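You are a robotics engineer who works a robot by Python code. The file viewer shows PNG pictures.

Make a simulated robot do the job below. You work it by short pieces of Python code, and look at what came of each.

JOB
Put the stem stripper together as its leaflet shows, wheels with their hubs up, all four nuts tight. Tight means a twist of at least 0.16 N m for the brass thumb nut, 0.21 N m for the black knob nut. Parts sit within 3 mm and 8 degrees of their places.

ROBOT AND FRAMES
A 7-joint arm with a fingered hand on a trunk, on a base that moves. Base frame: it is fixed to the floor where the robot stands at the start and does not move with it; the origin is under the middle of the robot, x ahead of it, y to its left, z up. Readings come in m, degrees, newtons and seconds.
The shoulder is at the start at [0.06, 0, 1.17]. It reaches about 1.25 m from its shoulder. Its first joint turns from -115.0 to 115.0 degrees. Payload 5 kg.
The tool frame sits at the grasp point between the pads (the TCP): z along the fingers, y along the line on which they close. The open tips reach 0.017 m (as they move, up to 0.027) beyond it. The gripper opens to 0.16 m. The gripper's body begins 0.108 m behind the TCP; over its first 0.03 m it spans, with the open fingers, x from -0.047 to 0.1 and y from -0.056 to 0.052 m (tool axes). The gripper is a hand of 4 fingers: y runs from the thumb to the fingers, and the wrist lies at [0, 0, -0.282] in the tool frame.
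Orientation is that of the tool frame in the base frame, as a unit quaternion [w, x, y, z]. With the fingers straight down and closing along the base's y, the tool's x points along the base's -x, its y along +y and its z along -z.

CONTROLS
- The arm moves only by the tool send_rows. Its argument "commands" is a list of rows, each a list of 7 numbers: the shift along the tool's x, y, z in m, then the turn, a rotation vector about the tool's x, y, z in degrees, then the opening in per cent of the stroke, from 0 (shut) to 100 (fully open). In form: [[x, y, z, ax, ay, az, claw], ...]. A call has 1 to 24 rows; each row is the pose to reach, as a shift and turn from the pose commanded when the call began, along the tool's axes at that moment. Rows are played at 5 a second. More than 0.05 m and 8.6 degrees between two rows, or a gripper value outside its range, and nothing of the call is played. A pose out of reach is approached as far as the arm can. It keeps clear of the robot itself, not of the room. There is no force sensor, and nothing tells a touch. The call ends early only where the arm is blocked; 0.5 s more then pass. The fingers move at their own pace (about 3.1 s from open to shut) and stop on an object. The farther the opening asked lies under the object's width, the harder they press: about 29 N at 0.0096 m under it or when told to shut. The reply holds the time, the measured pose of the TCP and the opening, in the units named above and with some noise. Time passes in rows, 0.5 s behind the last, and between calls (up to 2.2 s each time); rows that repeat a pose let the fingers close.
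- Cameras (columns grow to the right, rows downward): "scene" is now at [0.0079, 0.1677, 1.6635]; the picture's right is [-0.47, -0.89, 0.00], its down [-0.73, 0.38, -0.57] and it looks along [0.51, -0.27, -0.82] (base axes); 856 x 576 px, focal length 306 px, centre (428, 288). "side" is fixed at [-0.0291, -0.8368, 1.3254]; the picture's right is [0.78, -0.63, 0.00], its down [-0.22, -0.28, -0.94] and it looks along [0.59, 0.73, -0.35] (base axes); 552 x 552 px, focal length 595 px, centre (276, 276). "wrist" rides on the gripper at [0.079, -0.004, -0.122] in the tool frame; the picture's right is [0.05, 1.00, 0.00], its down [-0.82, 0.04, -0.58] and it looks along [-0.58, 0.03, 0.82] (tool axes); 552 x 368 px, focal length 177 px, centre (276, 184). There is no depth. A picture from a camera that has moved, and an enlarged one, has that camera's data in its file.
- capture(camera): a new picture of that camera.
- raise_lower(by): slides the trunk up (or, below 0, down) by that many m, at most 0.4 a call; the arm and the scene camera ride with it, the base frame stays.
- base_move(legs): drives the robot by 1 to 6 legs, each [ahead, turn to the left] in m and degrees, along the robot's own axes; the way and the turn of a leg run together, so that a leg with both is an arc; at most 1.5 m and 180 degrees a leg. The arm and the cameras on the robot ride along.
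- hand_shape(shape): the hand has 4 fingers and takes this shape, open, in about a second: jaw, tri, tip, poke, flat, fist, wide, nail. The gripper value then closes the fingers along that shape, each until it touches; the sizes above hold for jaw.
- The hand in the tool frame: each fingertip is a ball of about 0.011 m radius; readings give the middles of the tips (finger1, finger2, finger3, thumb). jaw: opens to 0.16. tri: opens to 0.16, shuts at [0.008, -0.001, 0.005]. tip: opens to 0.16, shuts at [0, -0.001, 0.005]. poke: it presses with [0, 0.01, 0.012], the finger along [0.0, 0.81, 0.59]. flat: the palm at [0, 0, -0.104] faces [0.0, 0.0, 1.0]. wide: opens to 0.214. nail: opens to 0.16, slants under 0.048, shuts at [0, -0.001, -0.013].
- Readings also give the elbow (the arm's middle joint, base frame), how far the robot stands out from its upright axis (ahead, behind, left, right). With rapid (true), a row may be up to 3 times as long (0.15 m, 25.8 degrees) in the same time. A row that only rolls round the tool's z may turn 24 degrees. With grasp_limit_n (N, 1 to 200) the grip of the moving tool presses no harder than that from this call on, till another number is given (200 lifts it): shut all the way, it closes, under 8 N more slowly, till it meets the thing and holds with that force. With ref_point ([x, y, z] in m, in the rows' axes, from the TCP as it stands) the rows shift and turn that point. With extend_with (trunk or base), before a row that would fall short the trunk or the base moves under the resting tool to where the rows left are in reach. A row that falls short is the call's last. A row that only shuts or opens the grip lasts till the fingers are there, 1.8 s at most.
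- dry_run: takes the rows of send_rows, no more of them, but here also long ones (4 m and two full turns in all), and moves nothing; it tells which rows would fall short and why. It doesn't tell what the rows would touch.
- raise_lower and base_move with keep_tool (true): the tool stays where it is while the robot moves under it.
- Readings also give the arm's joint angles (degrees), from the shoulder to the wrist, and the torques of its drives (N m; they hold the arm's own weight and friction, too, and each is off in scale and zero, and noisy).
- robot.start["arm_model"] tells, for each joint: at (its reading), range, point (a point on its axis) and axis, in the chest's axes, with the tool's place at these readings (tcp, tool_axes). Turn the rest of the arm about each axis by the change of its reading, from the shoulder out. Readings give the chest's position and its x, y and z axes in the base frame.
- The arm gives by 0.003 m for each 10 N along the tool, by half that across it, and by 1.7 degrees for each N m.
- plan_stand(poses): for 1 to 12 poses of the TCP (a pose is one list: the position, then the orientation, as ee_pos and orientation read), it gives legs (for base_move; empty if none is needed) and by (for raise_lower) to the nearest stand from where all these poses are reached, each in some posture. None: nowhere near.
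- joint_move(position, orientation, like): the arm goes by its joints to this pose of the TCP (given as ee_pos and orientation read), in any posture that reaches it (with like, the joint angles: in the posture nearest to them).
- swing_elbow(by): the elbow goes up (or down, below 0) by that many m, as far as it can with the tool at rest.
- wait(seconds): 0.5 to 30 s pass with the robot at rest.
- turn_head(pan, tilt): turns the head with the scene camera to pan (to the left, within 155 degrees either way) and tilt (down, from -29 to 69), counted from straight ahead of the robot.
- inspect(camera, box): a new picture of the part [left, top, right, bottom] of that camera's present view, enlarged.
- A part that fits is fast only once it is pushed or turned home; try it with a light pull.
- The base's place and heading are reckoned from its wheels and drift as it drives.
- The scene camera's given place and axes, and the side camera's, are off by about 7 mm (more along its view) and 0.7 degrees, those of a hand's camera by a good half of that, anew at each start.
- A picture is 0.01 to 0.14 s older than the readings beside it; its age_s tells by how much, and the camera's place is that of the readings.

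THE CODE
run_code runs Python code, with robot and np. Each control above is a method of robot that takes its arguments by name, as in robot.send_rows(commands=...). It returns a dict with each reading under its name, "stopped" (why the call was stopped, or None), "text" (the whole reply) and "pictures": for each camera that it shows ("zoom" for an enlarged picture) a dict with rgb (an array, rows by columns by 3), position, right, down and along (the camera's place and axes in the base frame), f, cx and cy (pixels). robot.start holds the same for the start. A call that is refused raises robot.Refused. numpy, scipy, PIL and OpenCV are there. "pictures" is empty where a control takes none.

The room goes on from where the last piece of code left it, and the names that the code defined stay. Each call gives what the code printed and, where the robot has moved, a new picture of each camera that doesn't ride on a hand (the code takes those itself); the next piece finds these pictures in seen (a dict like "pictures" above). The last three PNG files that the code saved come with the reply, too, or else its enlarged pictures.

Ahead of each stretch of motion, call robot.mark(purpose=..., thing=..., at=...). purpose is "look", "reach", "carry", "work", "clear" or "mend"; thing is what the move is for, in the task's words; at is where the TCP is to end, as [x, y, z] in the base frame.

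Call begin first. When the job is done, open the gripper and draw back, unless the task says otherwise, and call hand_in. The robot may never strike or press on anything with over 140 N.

Request:
begin()

```text
The code runs in /workdir/runs/start0.
time: 0.0
ee_pos: [0.6266, 0.1242, 1.1459]
orientation: [0.001, 0.0, 1.0, 0.0]
grip_width: 0.1601
shape: jaw
fingertips: [[0.0298, 0.0903, 0.0066], [-0.0006, 0.0898, 0.0064], [-0.0299, 0.0909, 0.0066], [-0.0006, -0.0923, 0.0035]]
joint angles: [2.7, 15.5, 17.8, 108.1, -5.6, 57.2, -72.5]
joint torques: [-2.13, -32.55, 4.33, -16.54, 0.18, -0.18, -0.41]
elbow: [0.2329, 0.0052, 1.6395]
trunk travel left (down, up): [-0.525, 0.465]
robot x, y, heading: [-0.0046, -0.0021, -0.1]
stands out: [0.688, 0.31, 0.35, 0.35]
chest position: [0.0001, -0.0001, 1.17]
chest axes: [[1.0, 0.0, -0.0001], [0.0, 1.0, -0.0001], [0.0001, 0.0001, 1.0]]
head pan, tilt: [-27.8, 55.2]
at 0 s; pictures: scene, side
```

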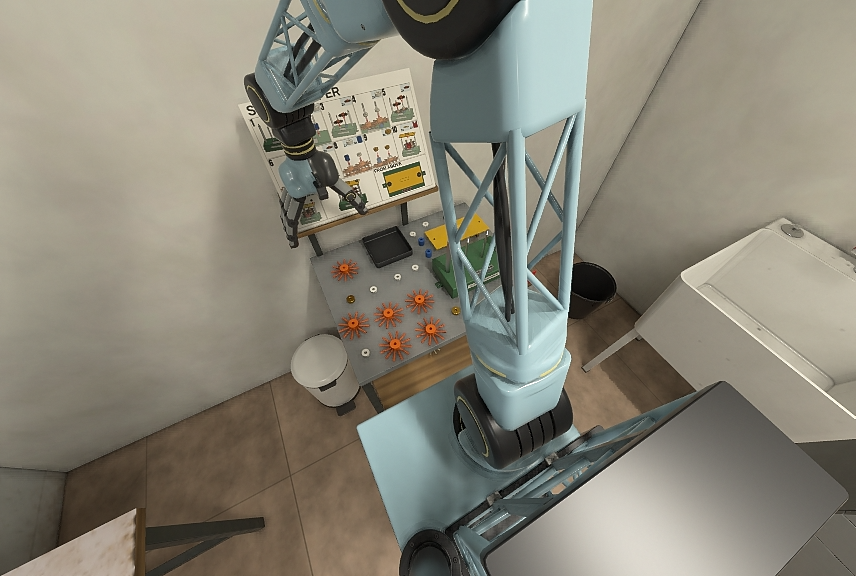

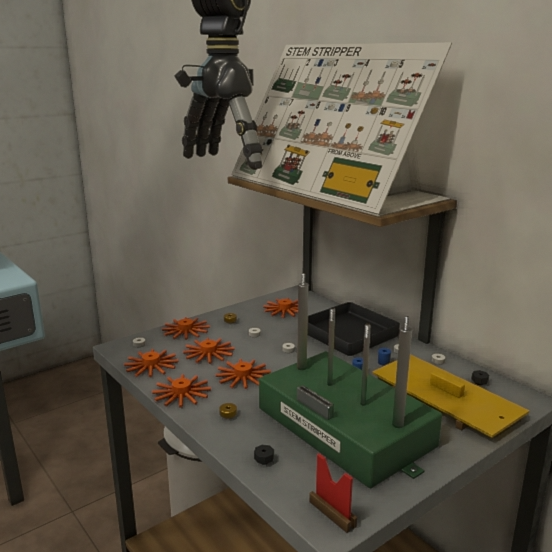

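```python
from PIL import Image
import numpy as np
print(robot.start.keys())
print(robot.start['arm_model'])
def save(p,name):
    Image.fromarray(np.asarray(p['rgb']).astype('uint8')).save(name)
r=robot.inspect(camera='side',box=[228,30,458,230]); save(r['pictures']['zoom'],'a.png'); print(r['pictures']['zoom']['rgb'].shape)
print({k:v for k,v in r['pictures']['zoom'].items() if k!='rgb'})
r=robot.inspect(camera='scene',box=[235,60,445,240]); save(r['pictures']['zoom'],'b.png')
r=robot.capture(camera='wrist'); save(r['pictures']['wrist'],'c.png')
```

```text
dict_keys(['stopped', 'text', 'time', 'ee_pos', 'orientation', 'grip_width', 'shape', 'fingertips', 'joint angles', 'joint torques', 'elbow', 'trunk travel left (down, up)', 'robot x, y, heading', 'stands out', 'chest position', 'chest axes', 'head pan, tilt', 'pictures', 'arm_model'])
{'at': [2.72, 15.46, 17.79, 108.14, -5.6, 57.22, -72.51], 'range': [[-112.0, 112.0], [-18.0, 155.0], [-147.0, 147.0], [2.0, 147.0], [-164.0, 164.0], [-115.0, 115.0], [-172.0, 172.0]], 'point': [[0.0599, -0.0001, -0.0999], [0.0599, -0.0001, 0.0001], [0.0998, -0.002, 0.1444], [0.233, 0.0048, 0.4703], [0.3748, 0.0451, 0.4266], [0.6261, 0.1242, 0.2571], [0.6261, 0.1242, 0.1871]], 'axis': [[0.0001, 0.0001, -1.0], [0.0475, 0.9989, 0.0001], [0.2662, -0.0128, 0.9638], [-0.249, 0.9651, 0.0815], [0.8021, 0.2526, -0.5412], [-0.3008, 0.9537, -0.0005], [0.0004, -0.0004, -1.0]], 'slides': [False, False, False, False, False, False, False], 'tcp': [0.6262, 0.1241, -0.0247], 'tool_axes': [[-1.0, -0.0002, -0.0004], [-0.0002, 1.0, -0.0004], [0.0004, -0.0004, -1.0]]}
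(552, 552, 3)
{'position': array([-0.0291, -0.8368,  1.3254]), 'right': array([ 0.7795, -0.6263,  0.    ]), 'down': array([-0.2215, -0.2756, -0.9354]), 'along': array([ 0.5859,  0.7292, -0.3536]), 'f': 1427.2, 'cx': 115.2, 'cy': 626.4, 'age_s': 0.05}
at 0 s; pictures: a.png, b.png, c.png
```

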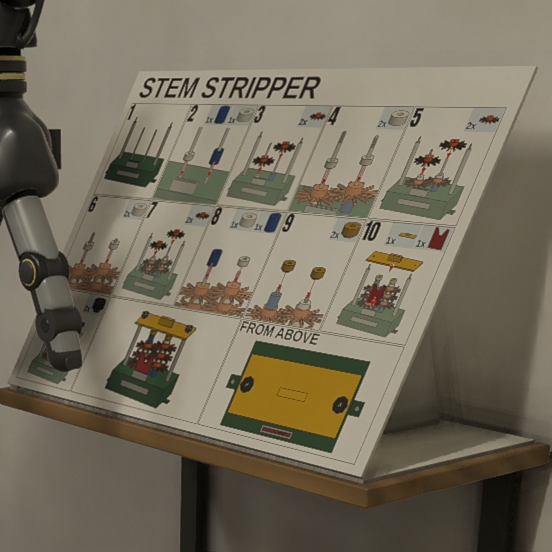

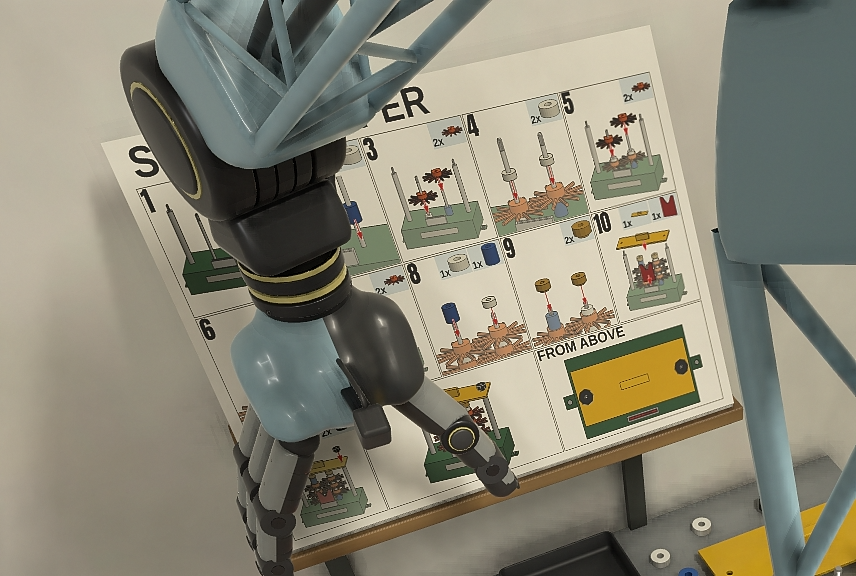

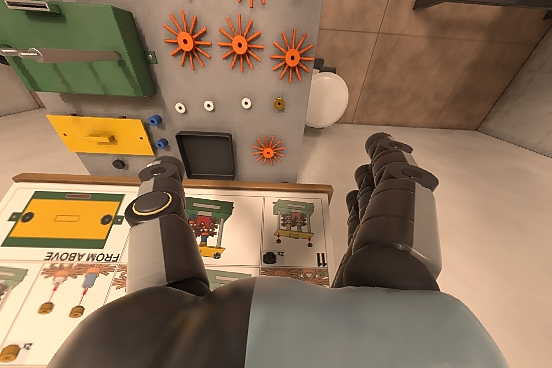

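```python
def zoom(cam,box,name=None):
    p=robot.inspect(camera=cam,box=box)['pictures']['zoom']
    if name: save(p,name)
    return p
zoom('side',[265,62,357,154],'a.png');zoom('side',[345,62,437,154],'b.png');zoom('side',[255,110,347,202],'c.png')
```

```text
at 0 s; pictures: a.png, b.png, c.png
```

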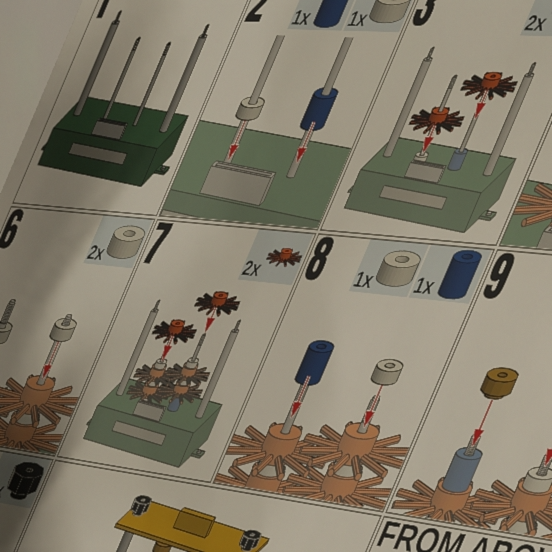

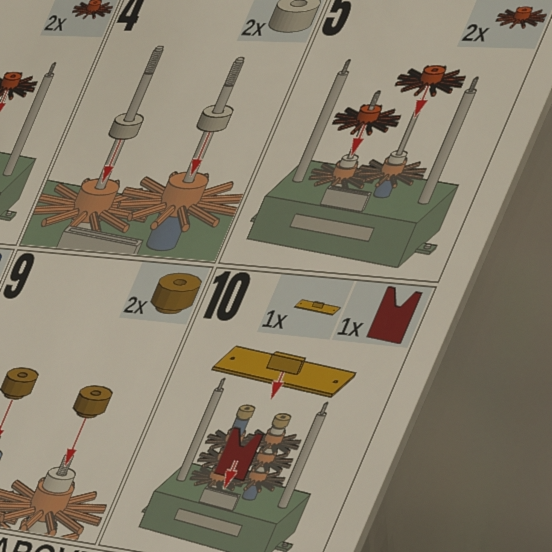

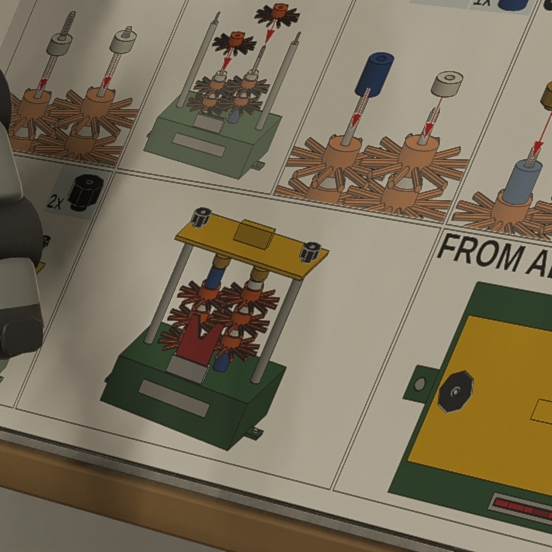

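```python
zoom('side',[90,260,330,500],'a.png');zoom('side',[250,260,540,550],'b.png');zoom('scene',[300,190,540,390],'c.png')
```

```text
at 0 s; pictures: a.png, b.png, c.png
```

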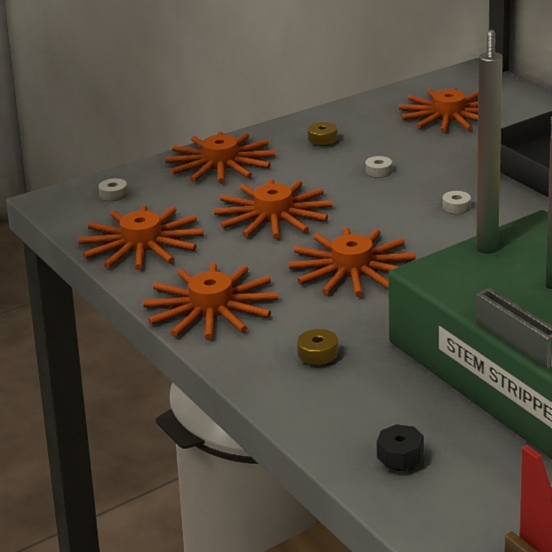

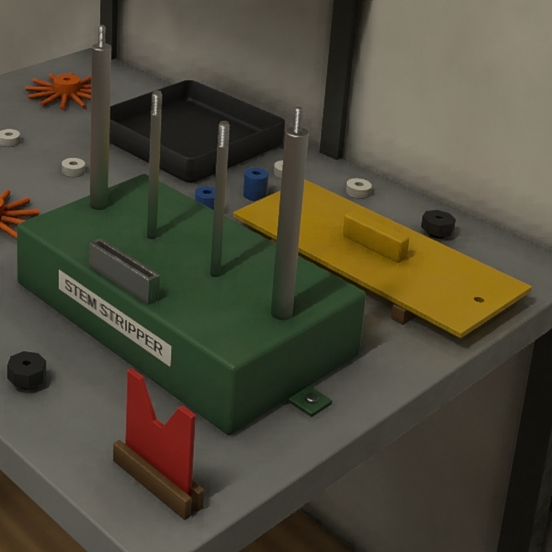

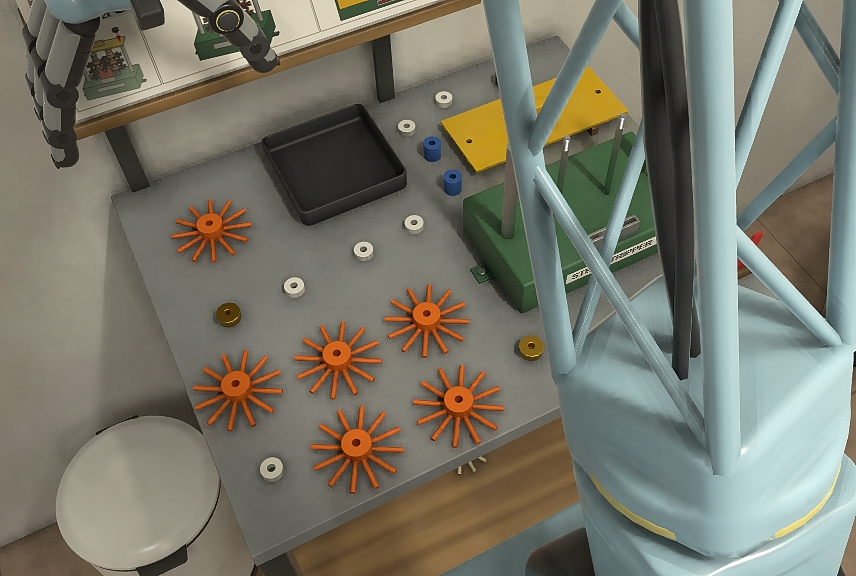

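```python
zoom('side',[285,265,377,357],'a.png');zoom('side',[345,305,437,397],'b.png');zoom('side',[200,385,292,477],'c.png')
```

```text
at 0 s; pictures: a.png, b.png, c.png
```

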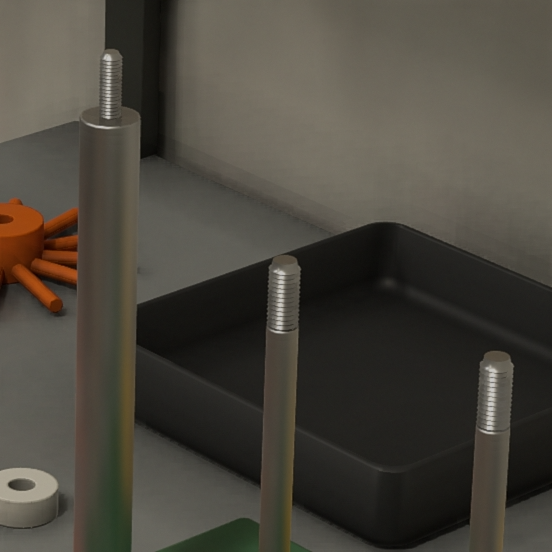

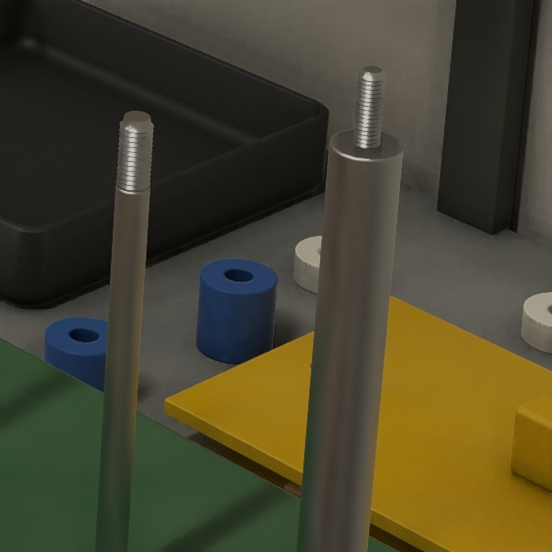

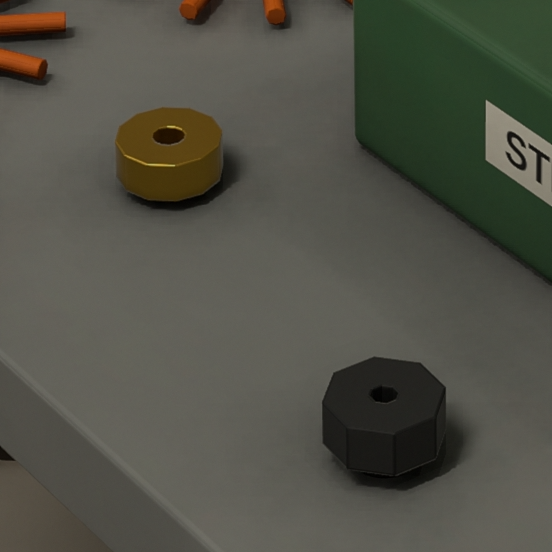

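```python
zoom('side',[140,330,232,422],'a.png');zoom('side',[410,345,532,467],'b.png');zoom('side',[290,445,382,537],'c.png')
```

```text
at 0 s; pictures: a.png, b.png, c.png
```

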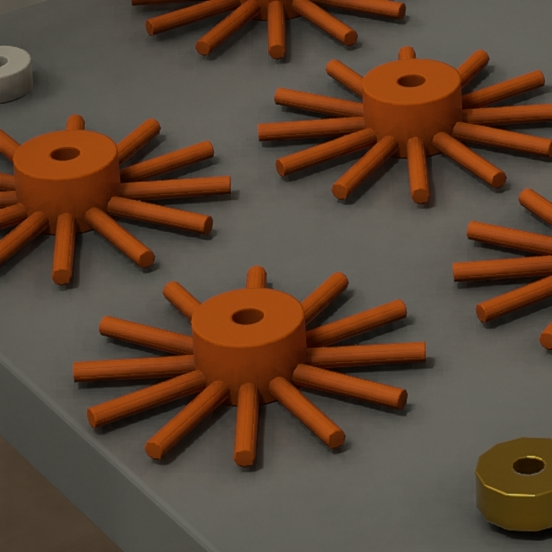

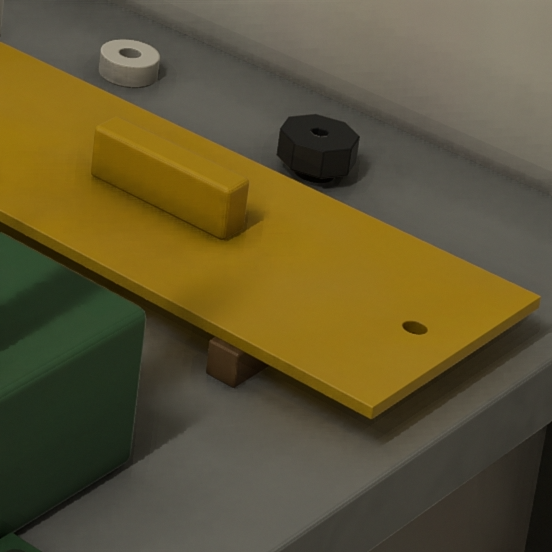

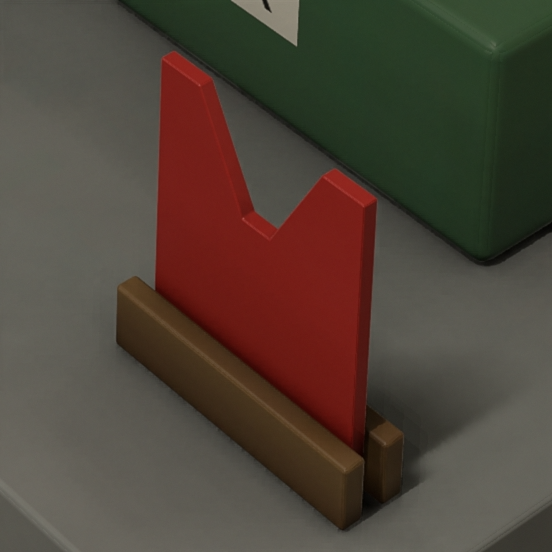

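```python
zoom('scene',[320,275,463,371],'a.png');zoom('scene',[395,205,538,301],'b.png');zoom('wrist',[0,0,330,220],'c.png')
```

```text
at 0 s; pictures: a.png, b.png, c.png
```

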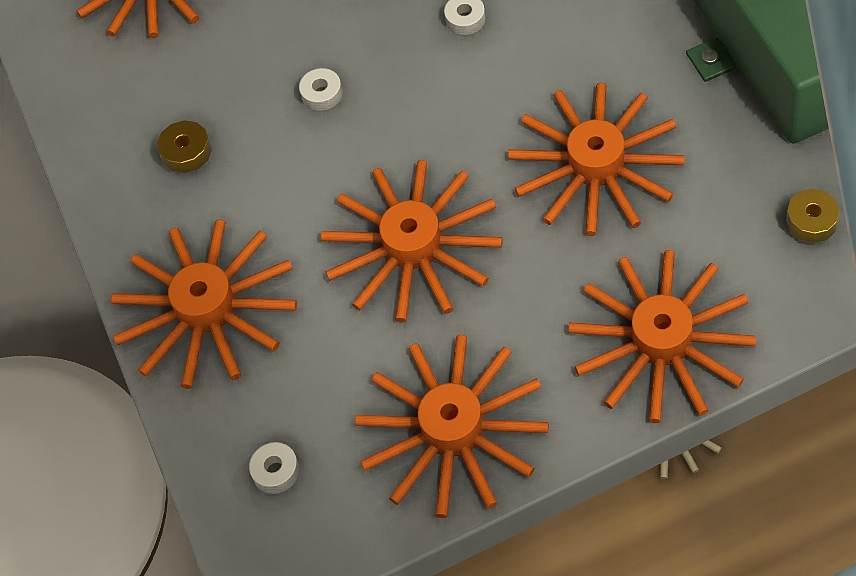

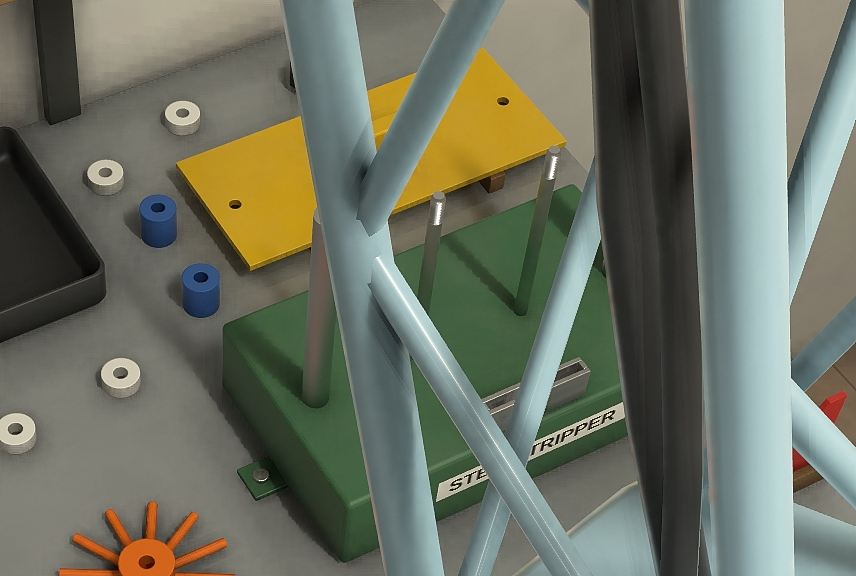

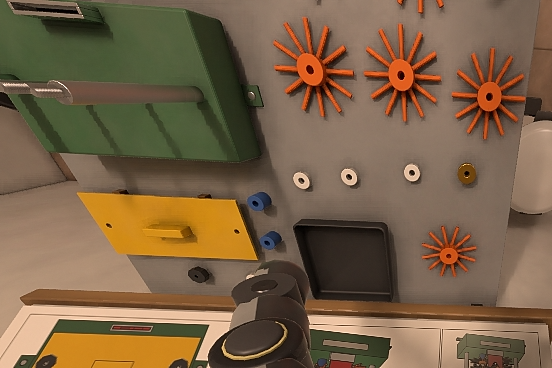

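```python
zoom('scene',[300,230,443,326],'a.png');zoom('wrist',[160,10,330,180],'b.png');zoom('side',[100,420,232,552],'c.png')
```

```text
at 0 s; pictures: a.png, b.png, c.png
```

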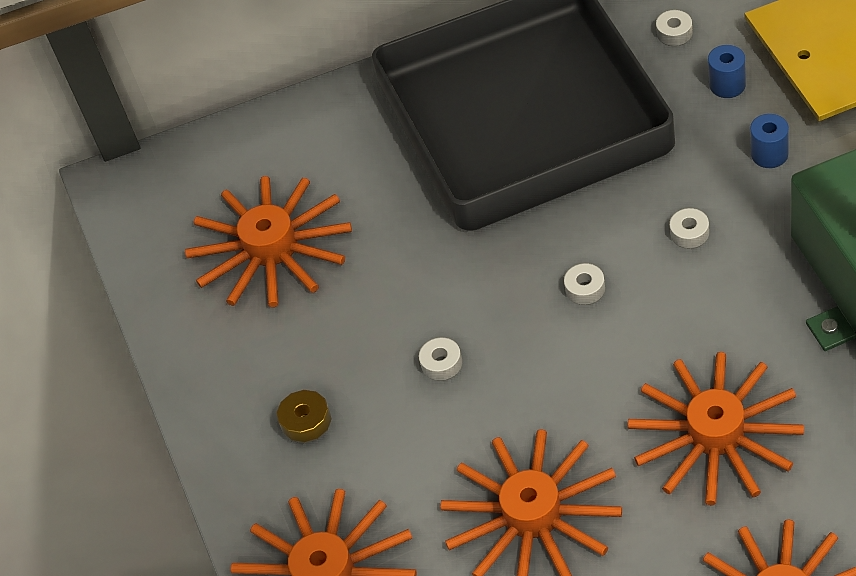

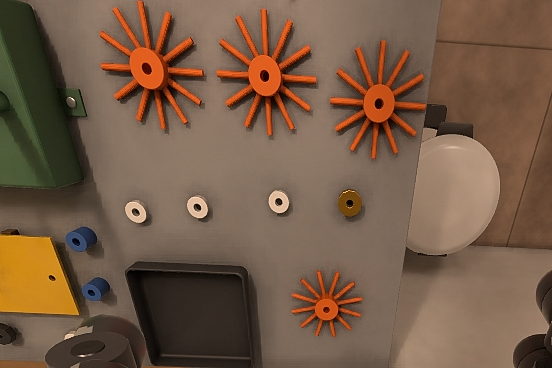

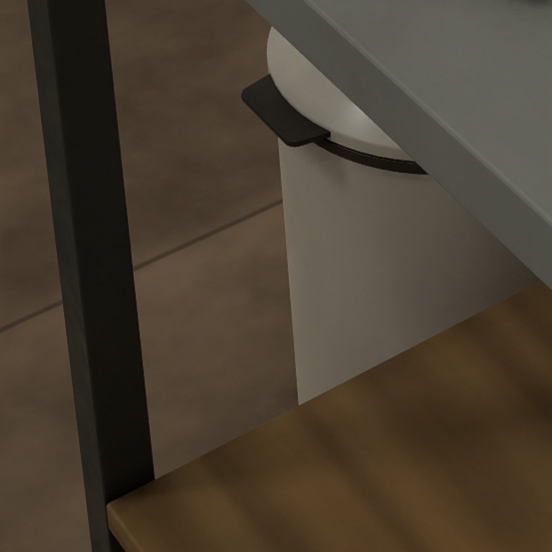

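```python
import cv2
from scipy.spatial.transform import Rotation as Rot
from scipy.optimize import least_squares
np.set_printoptions(precision=4,suppress=True,linewidth=150)
def camR(p): 
    M=np.array([p['right'],p['down'],p['along']],float).T
    U,_,Vt=np.linalg.svd(M); return U@Vt
obs=[]
def add(cam,box,d):
    p=zoom(cam,box)
    for k,(u,v) in d.items():
        obs.append((cam,k,np.array([(u-p['cx'])/p['f'],(v-p['cy'])/p['f']]),p['f']))
    return p
ps=add('scene',[320,275,463,371],dict(W1=(198,288.5),W2=(408.5,225),W3=(595.5,142.5),W4=(449,411),W5=(662,321),S1=(273,464),S2=(320,85),S3=(464,12),N1=(182,141.5),N2=(813.5,210),tabL=(709,56)))
add('scene',[395,205,538,301],dict(S5=(105,173),S6=(182,114),B2=(158,207),B1=(200.5,277),S4=(120.5,373),hL=(235.5,204.5),hR=(503,101),shL=(439,196),shR=(555,151),pBL=(177,163),pFL=(251,266),pBR=(484,48),pFR=(566,144)))
add('scene',[300,230,443,326],dict(W6=(263.5,225)))
pd=add('side',[140,330,232,422],dict(W4=(65,153.5),W2=(411,80.5),W5=(247.5,316.5)))
add('side',[200,385,292,477],dict(N2=(169,135),K1=(384,394)))
add('side',[285,265,377,357],dict(poL=(112,52),shL=(285,260),S3=(22,485)))
add('side',[345,305,437,397],dict(shR=(137,116),poR=(373,70),B2=(239,275),B1=(84,335),pFL=(166,402),pBL=(391,297)))
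add('side',[410,345,532,467],dict(S6=(130,52),K2=(319.5,132),hR=(414.5,327),pFR=(372,407),pBR=(539,297)))
add('side',[90,260,330,500],dict(S1=(112,184),W1=(219,142),W3=(352,244),N1=(322,128),S2=(378,162),W6=(448,95)))
pw=add('wrist',[160,10,330,180],dict(W3=(146,68),W2=(264,75),W1=(378,103),S4=(135,211),S3=(197,207),S2=(279,202),N1=(350,203),W6=(326,310),B1=(76,240),B2=(91,290),hL=(52,278),tabL=(71,102)))
add('wrist',[0,0,330,220],dict(hR=(109,225),K2=(197,275),pFR=(77,192)))
C0={'scene':(np.array(ps['position']),camR(ps)),'side':(np.array(pd['position']),camR(pd)),'wrist':(np.array(pw['position']),camR(pw))}
def tri(rays):
    A=np.zeros((3,3));b=np.zeros(3)
    for o,d in rays:
        d=d/np.linalg.norm(d);M=np.eye(3)-np.outer(d,d);A+=M;b+=M@o
    X=np.linalg.solve(A,b)
    return X,[np.linalg.norm(np.cross(X-o,d/np.linalg.norm(d))) for o,d in rays]
names=sorted(set(o[1] for o in obs))
for n in names:
    rays=[(C0[c][0],C0[c][1]@np.r_[m,1]) for c,k,m,f in obs if k==n]
    if len(rays)>1:
        X,e=tri(rays);print(n,X,np.array(e)*1000,[c for c,k,m,f in obs if k==n])
print(pw['position'],pw['f'],pw['cx'],pw['cy'])
```

```text
B1 [ 0.689  -0.1893  0.8008] [3.3598 3.7781 5.1788] ['scene', 'side', 'wrist']
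B2 [ 0.7534 -0.1927  0.8013] [2.8598 2.813  3.7004] ['scene', 'side', 'wrist']
K2 [ 0.8326 -0.345   0.7925] [2.3797 2.3797] ['side', 'wrist']
N1 [0.6323 0.1372 0.7898] [2.6163 5.0535 7.3311] ['scene', 'side', 'wrist']
N2 [ 0.4217 -0.1542  0.7932] [0.3881 0.3881] ['scene', 'side']
S1 [0.4237 0.1633 0.7873] [0.206 0.206] ['scene', 'side']
S2 [0.6358 0.0539 0.7854] [2.7672 5.2327 7.336 ] ['scene', 'side', 'wrist']
S3 [ 0.6464 -0.0425  0.7851] [3.6566 4.3041 7.0931] ['scene', 'side', 'wrist']
S4 [ 0.6643 -0.1248  0.7705] [1.8778 1.8778] ['scene', 'wrist']
S6 [ 0.8323 -0.2543  0.7881] [0.4011 0.4011] ['scene', 'side']
W1 [0.5363 0.1608 0.7935] [2.9912 6.3823 8.8823] ['scene', 'side', 'wrist']
W2 [0.5201 0.0465 0.7942] [2.9612 5.8948 8.1357] ['scene', 'side', 'wrist']
W3 [ 0.5205 -0.0673  0.7945] [3.306  5.8369 7.9765] ['scene', 'side', 'wrist']
W4 [0.4042 0.0732 0.7969] [0.3004 0.3004] ['scene', 'side']
W5 [ 0.3986 -0.0473  0.7973] [0.3295 0.3295] ['scene', 'side']
W6 [0.7647 0.1128 0.7976] [2.4754 4.2929 6.6415] ['scene', 'side', 'wrist']
hL [ 0.7529 -0.2536  0.7766] [1.7258 1.7258] ['scene', 'wrist']
hR [ 0.7399 -0.4461  0.7943] [5.7203 4.2884 6.333 ] ['scene', 'side', 'wrist']
pBL [ 0.7838 -0.2255  0.797 ] [0.936 0.936] ['scene', 'side']
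pBR [ 0.7814 -0.4637  0.7988] [1.367 1.367] ['scene', 'side']
pFL [ 0.6819 -0.2254  0.7965] [0.9683 0.9683] ['scene', 'side']
pFR [ 0.6884 -0.4626  0.7932] [6.266  4.1663 7.1982] ['scene', 'side', 'wrist']
shL [ 0.5452 -0.2576  0.9682] [1.1049 1.1049] ['scene', 'side']
shR [ 0.5442 -0.3295  0.9686] [0.9718 0.9718] ['scene', 'side']
tabL [ 0.5588 -0.1664  0.7652] [2.3195 2.3195] ['scene', 'wrist']
[0.5473 0.1206 1.266 ] 382.3 343.1 376.7
at 0 s; pictures: 031_zoom.png, 032_zoom.png, 033_zoom.png
```

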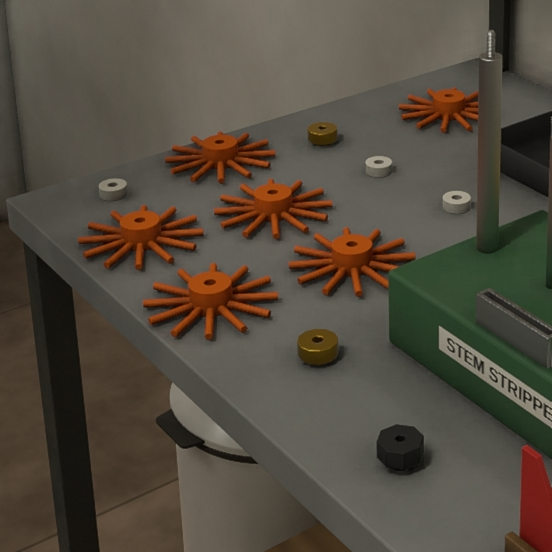

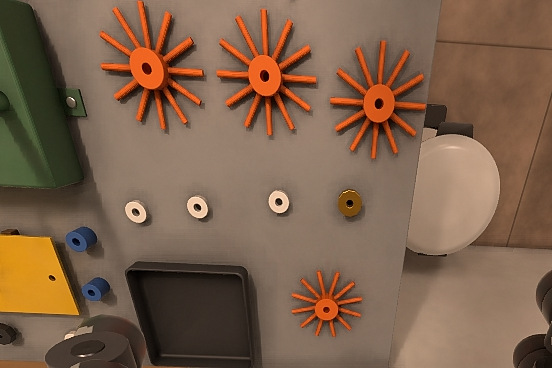

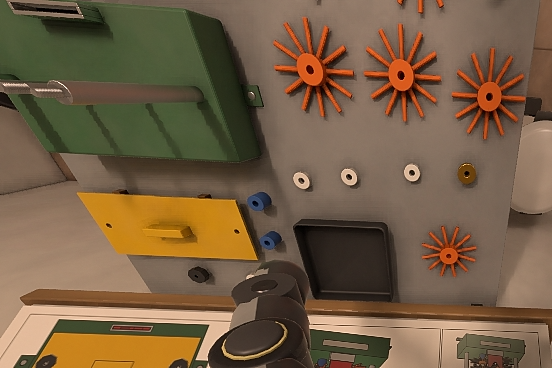

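```python
obs=[o for o in obs if not (o[0]=='wrist' and o[1]=='pFR')]
names=[n for n in sorted(set(o[1] for o in obs)) if sum(o[1]==n for o in obs)>1]
X0=np.array([tri([(C0[c][0],C0[c][1]@np.r_[m,1]) for c,k,m,f in obs if k==n])[0] for n in names])
cams=['scene','side','wrist']
def unpack(x):
    C={c:(C0[c][0]+x[6*i:6*i+3],Rot.from_rotvec(x[6*i+3:6*i+6]).as_matrix()@C0[c][1]) for i,c in enumerate(cams)}
    return C,dict(zip(names,x[18:].reshape(-1,3)))
def res(x):
    C,X=unpack(x);r=[]
    for c,k,m,f in obs:
        if k in X:
            q=C[c][1].T@(X[k]-C[c][0]); r+=list((q[:2]/q[2]-m)*f/0.7)
    for i,c in enumerate(cams):
        s=1 if c!='wrist' else 0.6
        r+=list(x[6*i:6*i+3]/(0.005*s))+list(x[6*i+3:6*i+6]/np.radians(0.45*s))
    for g in ['W','S','N','B','sh']:
        z=np.array([X[n][2] for n in names if n.startswith(g)]); r+=list((z-z.mean())/0.0002)
    z=np.array([X[n][2] for n in ['hL','hR','pBL','pBR','pFL','pFR']]); r+=list((z-z.mean())/0.0003)
    return np.array(r)
sol=least_squares(res,np.r_[np.zeros(18),X0.ravel()],x_scale=1e-3)
C1,X1=unpack(sol.x)
print(sol.cost,len(sol.fun)); print(sol.x[:18].reshape(3,6)*[1000,1000,1000,57.3,57.3,57.3])
for n in names: print(n,X1[n])
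i=0
for c,k,m,f in obs:
    if k in X1:
        if np.abs(sol.fun[i:i+2]).max()>1.5: print(c,k,sol.fun[i:i+2]*0.7)
        i+=2
zoom('side',[225,165,465,405],'a.png');zoom('side',[275,365,367,457],'b.png');zoom('side',[355,365,447,457],'c.png')
```

```text
31.823492590016496 161
[[ 3.8031 -5.2199 -5.9601  0.3332 -0.2865 -0.0162]
 [ 1.9185 -6.0242 -4.7379  0.0575 -0.073  -0.2665]
 [-2.0598  4.0479  3.8513  0.1733 -0.0931 -0.3027]]
B1 [ 0.6954 -0.1926  0.7943]
B2 [ 0.7614 -0.1964  0.7944]
K2 [ 0.8376 -0.3528  0.7867]
N1 [0.6392 0.138  0.7845]
N2 [ 0.4313 -0.1555  0.7846]
S1 [0.4343 0.1631 0.7791]
S2 [0.6426 0.0535 0.779 ]
S3 [ 0.653  -0.0439  0.7789]
S4 [ 0.6616 -0.1191  0.779 ]
S6 [ 0.8462 -0.2575  0.779 ]
W1 [0.5421 0.1621 0.7894]
W2 [0.5252 0.0467 0.7894]
W3 [ 0.525  -0.0681  0.7894]
W4 [0.414  0.0725 0.7895]
W5 [ 0.4081 -0.0483  0.7895]
W6 [0.7749 0.1134 0.7895]
hL [ 0.7464 -0.2448  0.7878]
hR [ 0.7443 -0.4508  0.788 ]
pBL [ 0.797  -0.2283  0.7879]
pBR [ 0.7949 -0.4682  0.788 ]
pFL [ 0.6936 -0.228   0.7877]
pFR [ 0.6919 -0.467   0.7877]
shL [ 0.5546 -0.2605  0.9609]
shR [ 0.5539 -0.3326  0.9609]
tabL [ 0.5563 -0.1589  0.7753]
scene S3 [ 0.1245 -1.8417]
scene pFR [ 0.1928 -1.8582]
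wrist B2 [-0.3361  1.6914]
at 0 s; pictures: a.png, b.png, c.png
```

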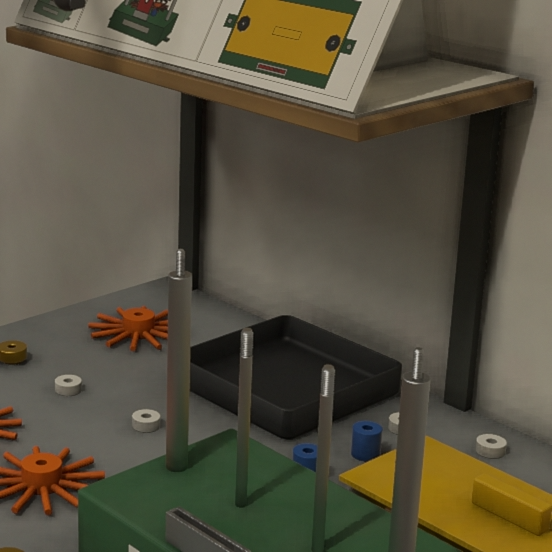

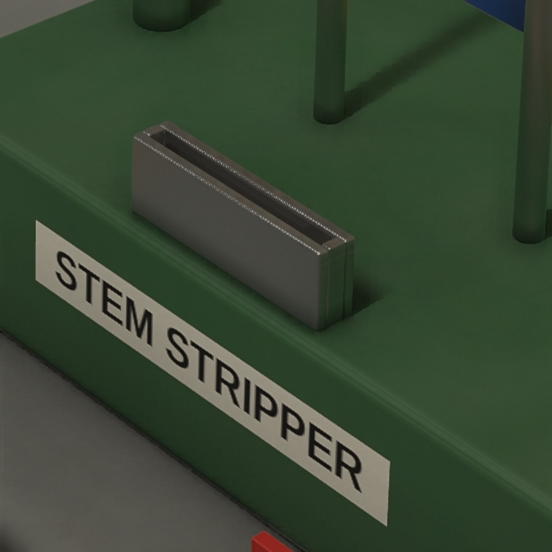

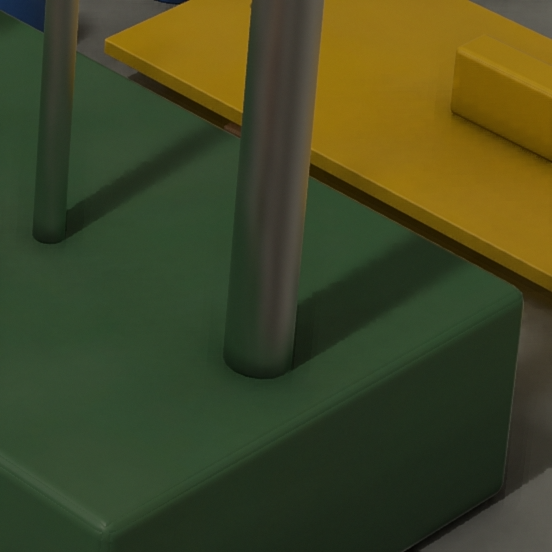

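```python
CC=dict(C1)
def ray(cam,p,u,v):
    o,R=CC[cam]; d=R@np.array([(u-p['cx'])/p['f'],(v-p['cy'])/p['f'],1]); return o,d/np.linalg.norm(d)
def onz(r,z): o,d=r; return o+d*(z-o[2])/d[2]
def onaxis(r,xy):
    o,d=r; t=(np.array(xy[:2])-o[:2])@d[:2]/(d[:2]@d[:2]); return o+d*t
def proj(cam,p,X):
    o,R=CC[cam]; q=(np.asarray(X)-o)@R; return np.stack([p['cx']+p['f']*q[...,0]/q[...,2],p['cy']+p['f']*q[...,1]/q[...,2]],-1)
def mmpx(cam,p,X): o,R=CC[cam]; return 1000*((np.asarray(X)-o)@R[:,2])/p['f']
def tiny(): Image.new('RGB',(8,8)).save('t.png')
a=zoom('side',[225,165,465,405]); b=zoom('scene',[235,60,445,240])
X,e=tri([ray('side',a,358,122),ray('scene',b,742,405)]);print('shelf FR',X,e); zs=X[2]
print('shelf FL',onz(ray('side',a,6,28),zs),'BR',onz(ray('side',a,534,82),zs), 'bottom',onaxis(ray('side',a,358,140),X))
a2=zoom('side',[228,30,458,230])
print('leaflet TR',tri([ray('side',a2,537,67),ray('scene',b,649,26)]),'TL',tri([ray('side',a2,139,72),ray('scene',b,101,143)]))
a=zoom('side',[275,365,367,457])
print('shL foot',onaxis(ray('side',a,329,117),X1['shL']),'shR foot',onaxis(ray('side',a,530,236),X1['shR']))
zb=onaxis(ray('side',a,329,117),X1['shL'])[2]
print('postL foot',onz(ray('side',a,162,17),zb))
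print('slot foot',onz(ray('side',a,319,331),zb),onz(ray('side',a,353,313),zb),onz(ray('side',a,133,210),zb))
print('slot top',onaxis(ray('side',a,321,253),onz(ray('side',a,319,331),zb)))
a=zoom('side',[355,365,447,457])
pr=onz(ray('side',a,259,359),zb);print('postR foot',pr,'dia',70*mmpx('side',a,pr),'base corners',onz(ray('side',a,104,530),zb),onz(ray('side',a,522,292),zb))
a=zoom('side',[345,305,437,397])
print('postR tip',onaxis(ray('side',a,373,70),pr),'shoulder',onaxis(ray('side',a,367,145),pr),'stud dia',25*mmpx('side',a,pr+[0,0,.17]))
print('shaft dia',34*mmpx('side',a,X1['shR']),'tip dia',25*mmpx('side',a,X1['shR']),'thread end',onaxis(ray('side',a,133,186),X1['shR']))
print('blue dia',78*mmpx('side',a,X1['B2']),'hole',30*mmpx('side',a,X1['B2']),'bottom',onaxis(ray('side',a,236,343),X1['B2']))
a=zoom('side',[140,330,232,422])
s=mmpx('side',a,X1['W5']);print('wheel hub',113*s,'hole',33*s,'outer',354*s,'bottom',onaxis(ray('side',a,250,376),X1['W5']),'spoke',onaxis(ray('side',a,250,361),X1['W5']),19*s)
a=zoom('side',[200,385,292,477])
s=mmpx('side',a,X1['N2']);print('brass',107*s,'hole',32*s)
K1=onz(ray('side',a,384,394),0.789);s=mmpx('side',a,K1);print('K1',K1,'knob',126*s,'hole',28*s)
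a=zoom('side',[410,345,532,467])
s=mmpx('side',a,X1['S6']);print('white',60*s,'hole',23*s,onaxis(ray('side',a,129,72),X1['S6']))
s=mmpx('side',a,X1['hR']);print('plate hole',25*s)
a=zoom('scene',[395,205,538,301]); print('S5',onz(ray('scene',a,105,173),0.779))
tiny()
```

```text
shelf FR [ 0.6922 -0.2257  1.071 ] [np.float64(0.0012135577193816238), np.float64(0.001213557719382044)]
shelf FL [0.6883 0.2031 1.071 ] BR [ 0.8867 -0.2336  1.071 ] bottom [ 0.6923 -0.2258  1.0569]
leaflet TR (array([ 0.8458, -0.2188,  1.3353]), [np.float64(0.00031281506349160936), np.float64(0.00031281506349146803)]) TL (array([0.848 , 0.2019, 1.3359]), [np.float64(0.0007996842439277269), np.float64(0.0007996842439275929)])
shL foot [ 0.5548 -0.2606  0.8296] shR foot [ 0.5542 -0.333   0.8296]
postL foot [ 0.5557 -0.1932  0.8296]
slot foot [ 0.4852 -0.3295  0.8296] [ 0.4967 -0.3292  0.8296] [ 0.4853 -0.262   0.8296]
slot top [ 0.4851 -0.3294  0.8512]
postR foot [ 0.5539 -0.3998  0.8296] dia 16.432507477714317 base corners [ 0.4781 -0.4202  0.8296] [ 0.625  -0.4218  0.8296]
postR tip [ 0.5537 -0.3995  0.9966] shoulder [ 0.5538 -0.3996  0.9785] stud dia 5.4493438031565
shaft dia 8.005740940293519 tip dia 5.886574220804057 thread end [ 0.5539 -0.3327  0.9427]
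blue dia 24.487761720015275 hole 9.418369892313567 bottom [ 0.7618 -0.1969  0.7703]
wheel hub 32.34226405730988 hole 9.445085963639169 outer 101.3200130644929 bottom [ 0.4077 -0.0481  0.7698] spoke [ 0.408  -0.0482  0.7748] 5.438079797246794
brass 28.750050598872573 hole 8.598145973494601
K1 [ 0.4044 -0.2839  0.789 ] knob 29.943089827223954 hole 6.654019961605323
white 25.22493854555439 hole 9.66955977579585 [ 0.8465 -0.258   0.7698]
plate hole 8.617681889565159
S5 [ 0.8199 -0.1859  0.779 ]
at 0 s; pictures: t.png
```

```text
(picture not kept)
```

```python
ha=zoom('side',[130,0,310,180],'a.png');hb=zoom('scene',[240,120,430,255],'b.png')
st=robot.start
tcp=np.array(st['ee_pos']);R0=Rot.from_quat(np.roll(st['orientation'],-1)).as_matrix()
for f in st['fingertips']:
    X=tcp+R0@np.array(f); print(X,proj('side',ha,X),proj('scene',hb,X),mmpx('side',ha,X))
print(st['text'])
```

```text
[0.5968 0.2145 1.1392] [171.9008 454.7482] [245.6504 520.1367] 0.6582227618090221
[0.6272 0.214  1.1395] [211.6826 450.1204] [233.2404 484.079 ] 0.6678037877687701
[0.6565 0.2151 1.1394] [247.6968 446.105 ] [219.2287 452.1863] 0.6777447031953433
[0.6272 0.0319 1.1424] [375.5596 480.6174] [541.0277 375.832 ] 0.5946646143560647
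time: 0.0
ee_pos: [0.6266, 0.1242, 1.1459]
orientation: [0.001, 0.0, 1.0, 0.0]
grip_width: 0.1601
shape: jaw
fingertips: [[0.0298, 0.0903, 0.0066], [-0.0006, 0.0898, 0.0064], [-0.0299, 0.0909, 0.0066], [-0.0006, -0.0923, 0.0035]]
joint angles: [2.7, 15.5, 17.8, 108.1, -5.6, 57.2, -72.5]
joint torques: [-2.13, -32.55, 4.33, -16.54, 0.18, -0.18, -0.41]
elbow: [0.2329, 0.0052, 1.6395]
trunk travel left (down, up): [-0.525, 0.465]
robot x, y, heading: [-0.0046, -0.0021, -0.1]
stands out: [0.688, 0.31, 0.35, 0.35]
chest position: [0.0001, -0.0001, 1.17]
chest axes: [[1.0, 0.0, -0.0001], [0.0, 1.0, -0.0001], [0.0001, 0.0001, 1.0]]
head pan, tilt: [-27.8, 55.2]
at 0 s; pictures: a.png, b.png
```

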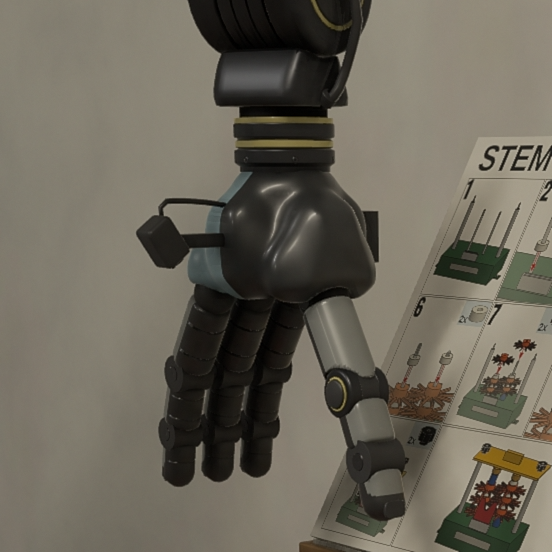

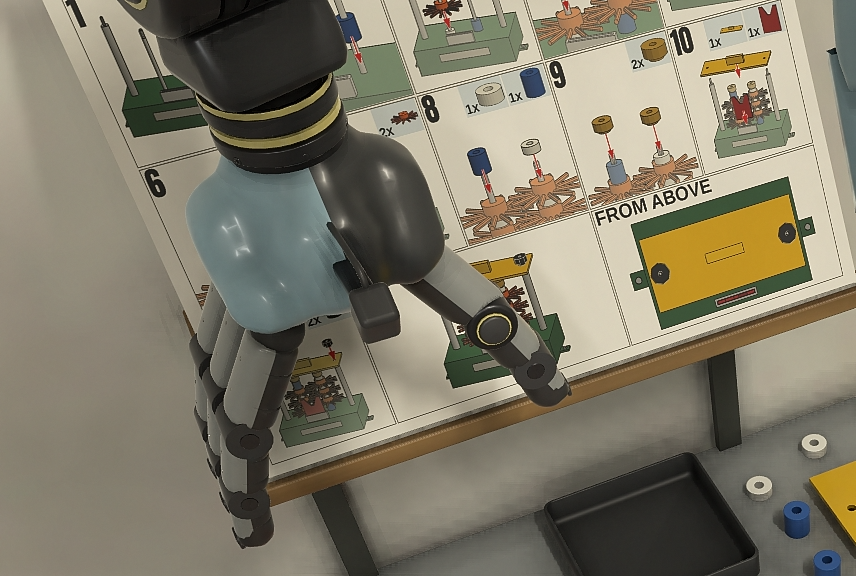

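```python
ha=zoom('side',[175,90,267,182],'a.png');hb=zoom('scene',[265,170,408,266],'b.png');hc=zoom('wrist',[110,100,450,327],'c.png')
for f in st['fingertips']:
    X=tcp+R0@np.array(f); print(X,proj('side',ha,X),proj('scene',hb,X),proj('wrist',hc,X),mmpx('side',ha,X),mmpx('scene',hb,X),mmpx('wrist',hc,X))
```

```text
[0.5968 0.2145 1.1392] [ 66.3798 349.706 ] [163.1597 431.0837] [448.7072  73.5959] 0.3364167680591179 0.38742851603291795 0.4853084551050951
[0.6272 0.214  1.1395] [144.2155 340.6514] [145.7486 380.4951] [425.2125 126.1116] 0.34131361753787254 0.3958347961938249 0.5459998965419977
[0.6565 0.2151 1.1394] [214.6798 332.7951] [126.0904 335.7501] [409.3482 166.4058] 0.34639440603896526 0.4038873916151185 0.6057784778447395
[0.6272 0.0319 1.1424] [464.8522 400.3209] [577.5707 228.6258] [ 82.8141 115.637 ] 0.30393228440014564 0.4205117757808264 0.5188666479318188
at 0 s; pictures: a.png, b.png, c.png
```

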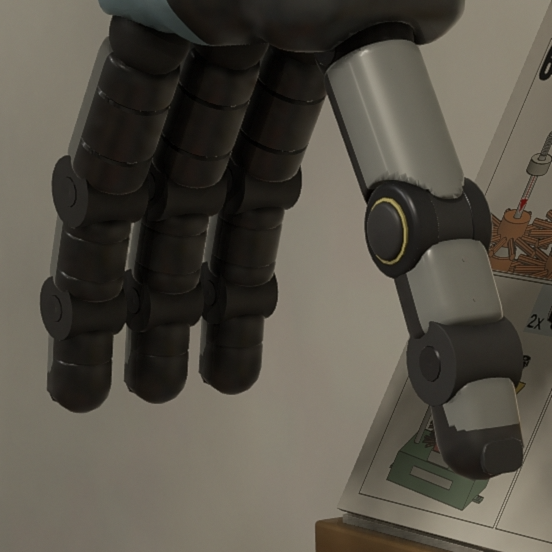

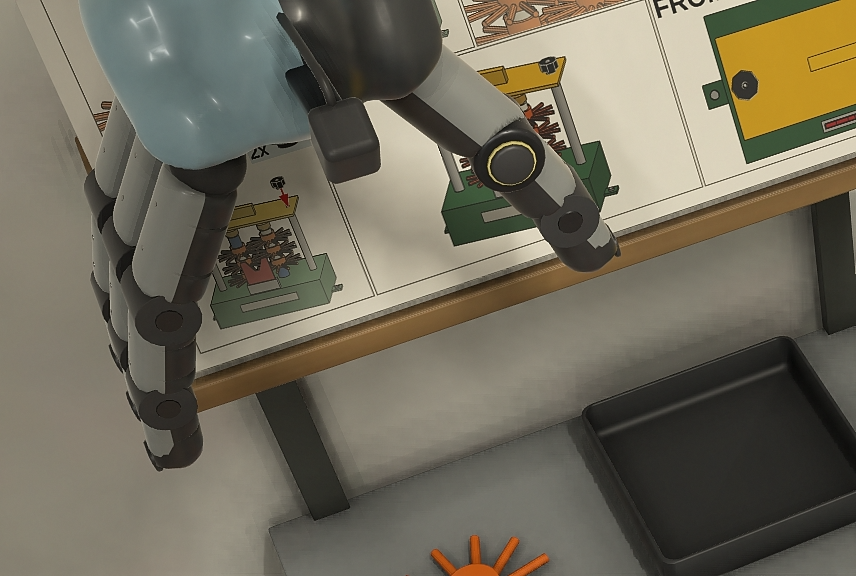

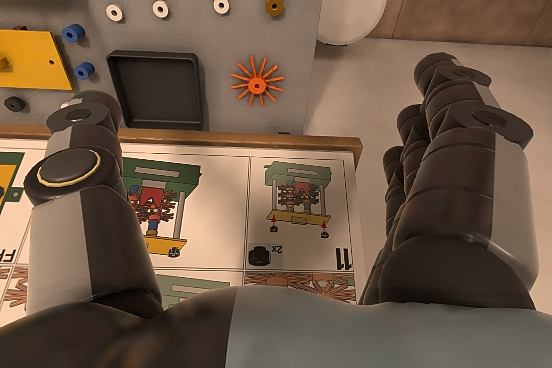

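```python
ft=[tcp+R0@np.array(f) for f in [[0.03,0.091,0.006],[0,0.091,0.006],[-0.03,0.091,0.006],[0,-0.093,0.004]]]
def nm(p,u,v): return np.array([(u-p['cx'])/p['f'],(v-p['cy'])/p['f']])
fobs=[('side',0,nm(ha,80,381),ha['f']),('side',1,nm(ha,156,372),ha['f']),('side',2,nm(ha,231,364),ha['f']),('side',3,nm(ha,478,440),ha['f']),
('scene',0,nm(hb,174,440),hb['f']),('scene',3,nm(hb,586,243),hb['f']),('wrist',0,nm(hc,436,74),hc['f']),('wrist',3,nm(hc,97,112),hc['f'])]
for usek in [0,1]:
  for usetip in [0,1]:
    def res2(x):
        k1=dict(zip(cams,x[-3:]*usek)); C,X=unpack(x[:-3]);r=[]
        def pr(c,P):
            q=C[c][1].T@(P-C[c][0]); m=q[:2]/q[2]; return m*(1+k1[c]*(m@m))
        for c,k,m,f in obs:
            if k in X: r+=list((pr(c,X[k])-m)*f/0.7)
        for c,k,m,f in fobs: r+=list((pr(c,ft[k])-m)*f/3*usetip)
        for i,c in enumerate(cams):
            s=1 if c!='wrist' else 0.6
            r+=list((C0[c][1].T@x[6*i:6*i+3])/(np.array([.004,.004,.01])*s))+list(x[6*i+3:6*i+6]/np.radians(0.45*s))
        for g in ['W','S','N','B','sh']:
            z=np.array([X[n][2] for n in names if n.startswith(g)]); r+=list((z-z.mean())/0.0002)
        z=np.array([X[n][2] for n in ['hL','hR','pBL','pBR','pFL','pFR']]); r+=list((z-z.mean())/0.0003)
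        r+=list(x[-3:]/0.1)
        return np.array(r)
    s2=least_squares(res2,np.r_[sol.x,0,0,0],x_scale=1e-3)
    C,X=unpack(s2.x[:-3]);print('k',usek,'tip',usetip,s2.cost,s2.x[-3:]); print(s2.x[:18].reshape(3,6)*[1000,1000,1000,57.3,57.3,57.3],X['S3'],X['shL'])
    n=2*sum(o[1] in X for o in obs); print(s2.fun[n:n+16]*3)
r=robot.capture(camera='wrist'); im=cv2.resize(r['pictures']['wrist']['rgb'],None,fx=2,fy=2,interpolation=cv2.INTER_CUBIC); Image.fromarray(im).save('a.png')
```

```text
k 0 tip 0 29.973033895945917 [0. 0. 0.]
[[ 5.4496 -6.7295 -7.5572  0.3012 -0.2966 -0.0363]
 [ 3.5734 -0.0327 -3.1839  0.0578 -0.0791 -0.2758]
 [-4.7742  2.0796  6.1292  0.1943 -0.0895 -0.3097]] [ 0.6494 -0.0444  0.7849] [ 0.5519 -0.2592  0.9653]
[-0. -0. -0. -0. -0. -0. -0. -0. -0. -0. -0. -0.  0.  0. -0.  0.]
k 0 tip 1 36.60959905211685 [0. 0. 0.]
[[ 0.783  -3.6211  3.2574  0.2628 -0.2986  0.0329]
 [ 0.1149 -4.1212  5.5046  0.0874 -0.0951 -0.1713]
 [-7.905   3.8107 14.9717  0.3166 -0.2636 -0.2197]] [ 0.6486 -0.0423  0.791 ] [ 0.551  -0.2584  0.9722]
[ 0.0466 -0.1301 -0.2355 -0.0208 -1.6726 -0.6585  1.6167 -1.1381 -2.3855  1.2789 -1.0749 -0.557  -1.1321  0.87   -2.1498 -0.0895]
k 1 tip 0 28.045530228191254 [-0.0148 -0.0273  0.0015]
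[[ 5.3733 -5.5669 -7.6294  0.1641 -0.2578 -0.0937]
 [ 4.0967 -1.0172 -2.4396  0.0086 -0.0414 -0.2421]
 [-5.4412  1.872   6.5148  0.0691 -0.0667 -0.3456]] [ 0.6487 -0.0459  0.7847] [ 0.5513 -0.2606  0.9655]
[-0. -0. -0. -0. -0. -0. -0. -0. -0. -0. -0. -0.  0.  0. -0.  0.]
k 1 tip 1 34.37845143102533 [-0.0217 -0.0278 -0.0003]
[[ 1.6412 -2.7753  1.9959  0.1515 -0.2849 -0.0093]
 [ 1.7815 -3.0629  5.9255  0.0416 -0.0685 -0.139 ]
 [-7.9576  3.7438 14.9421  0.2193 -0.2246 -0.2228]] [ 0.648  -0.0431  0.7916] [ 0.5506 -0.2589  0.9729]
[ 0.2967 -0.1909 -0.038  -0.1926 -1.4987 -0.9218  1.3924 -1.383  -1.1031  1.6928 -1.4845 -0.1958 -0.4814  1.3325 -1.4289  0.1074]
at 0 s; pictures: a.png
```

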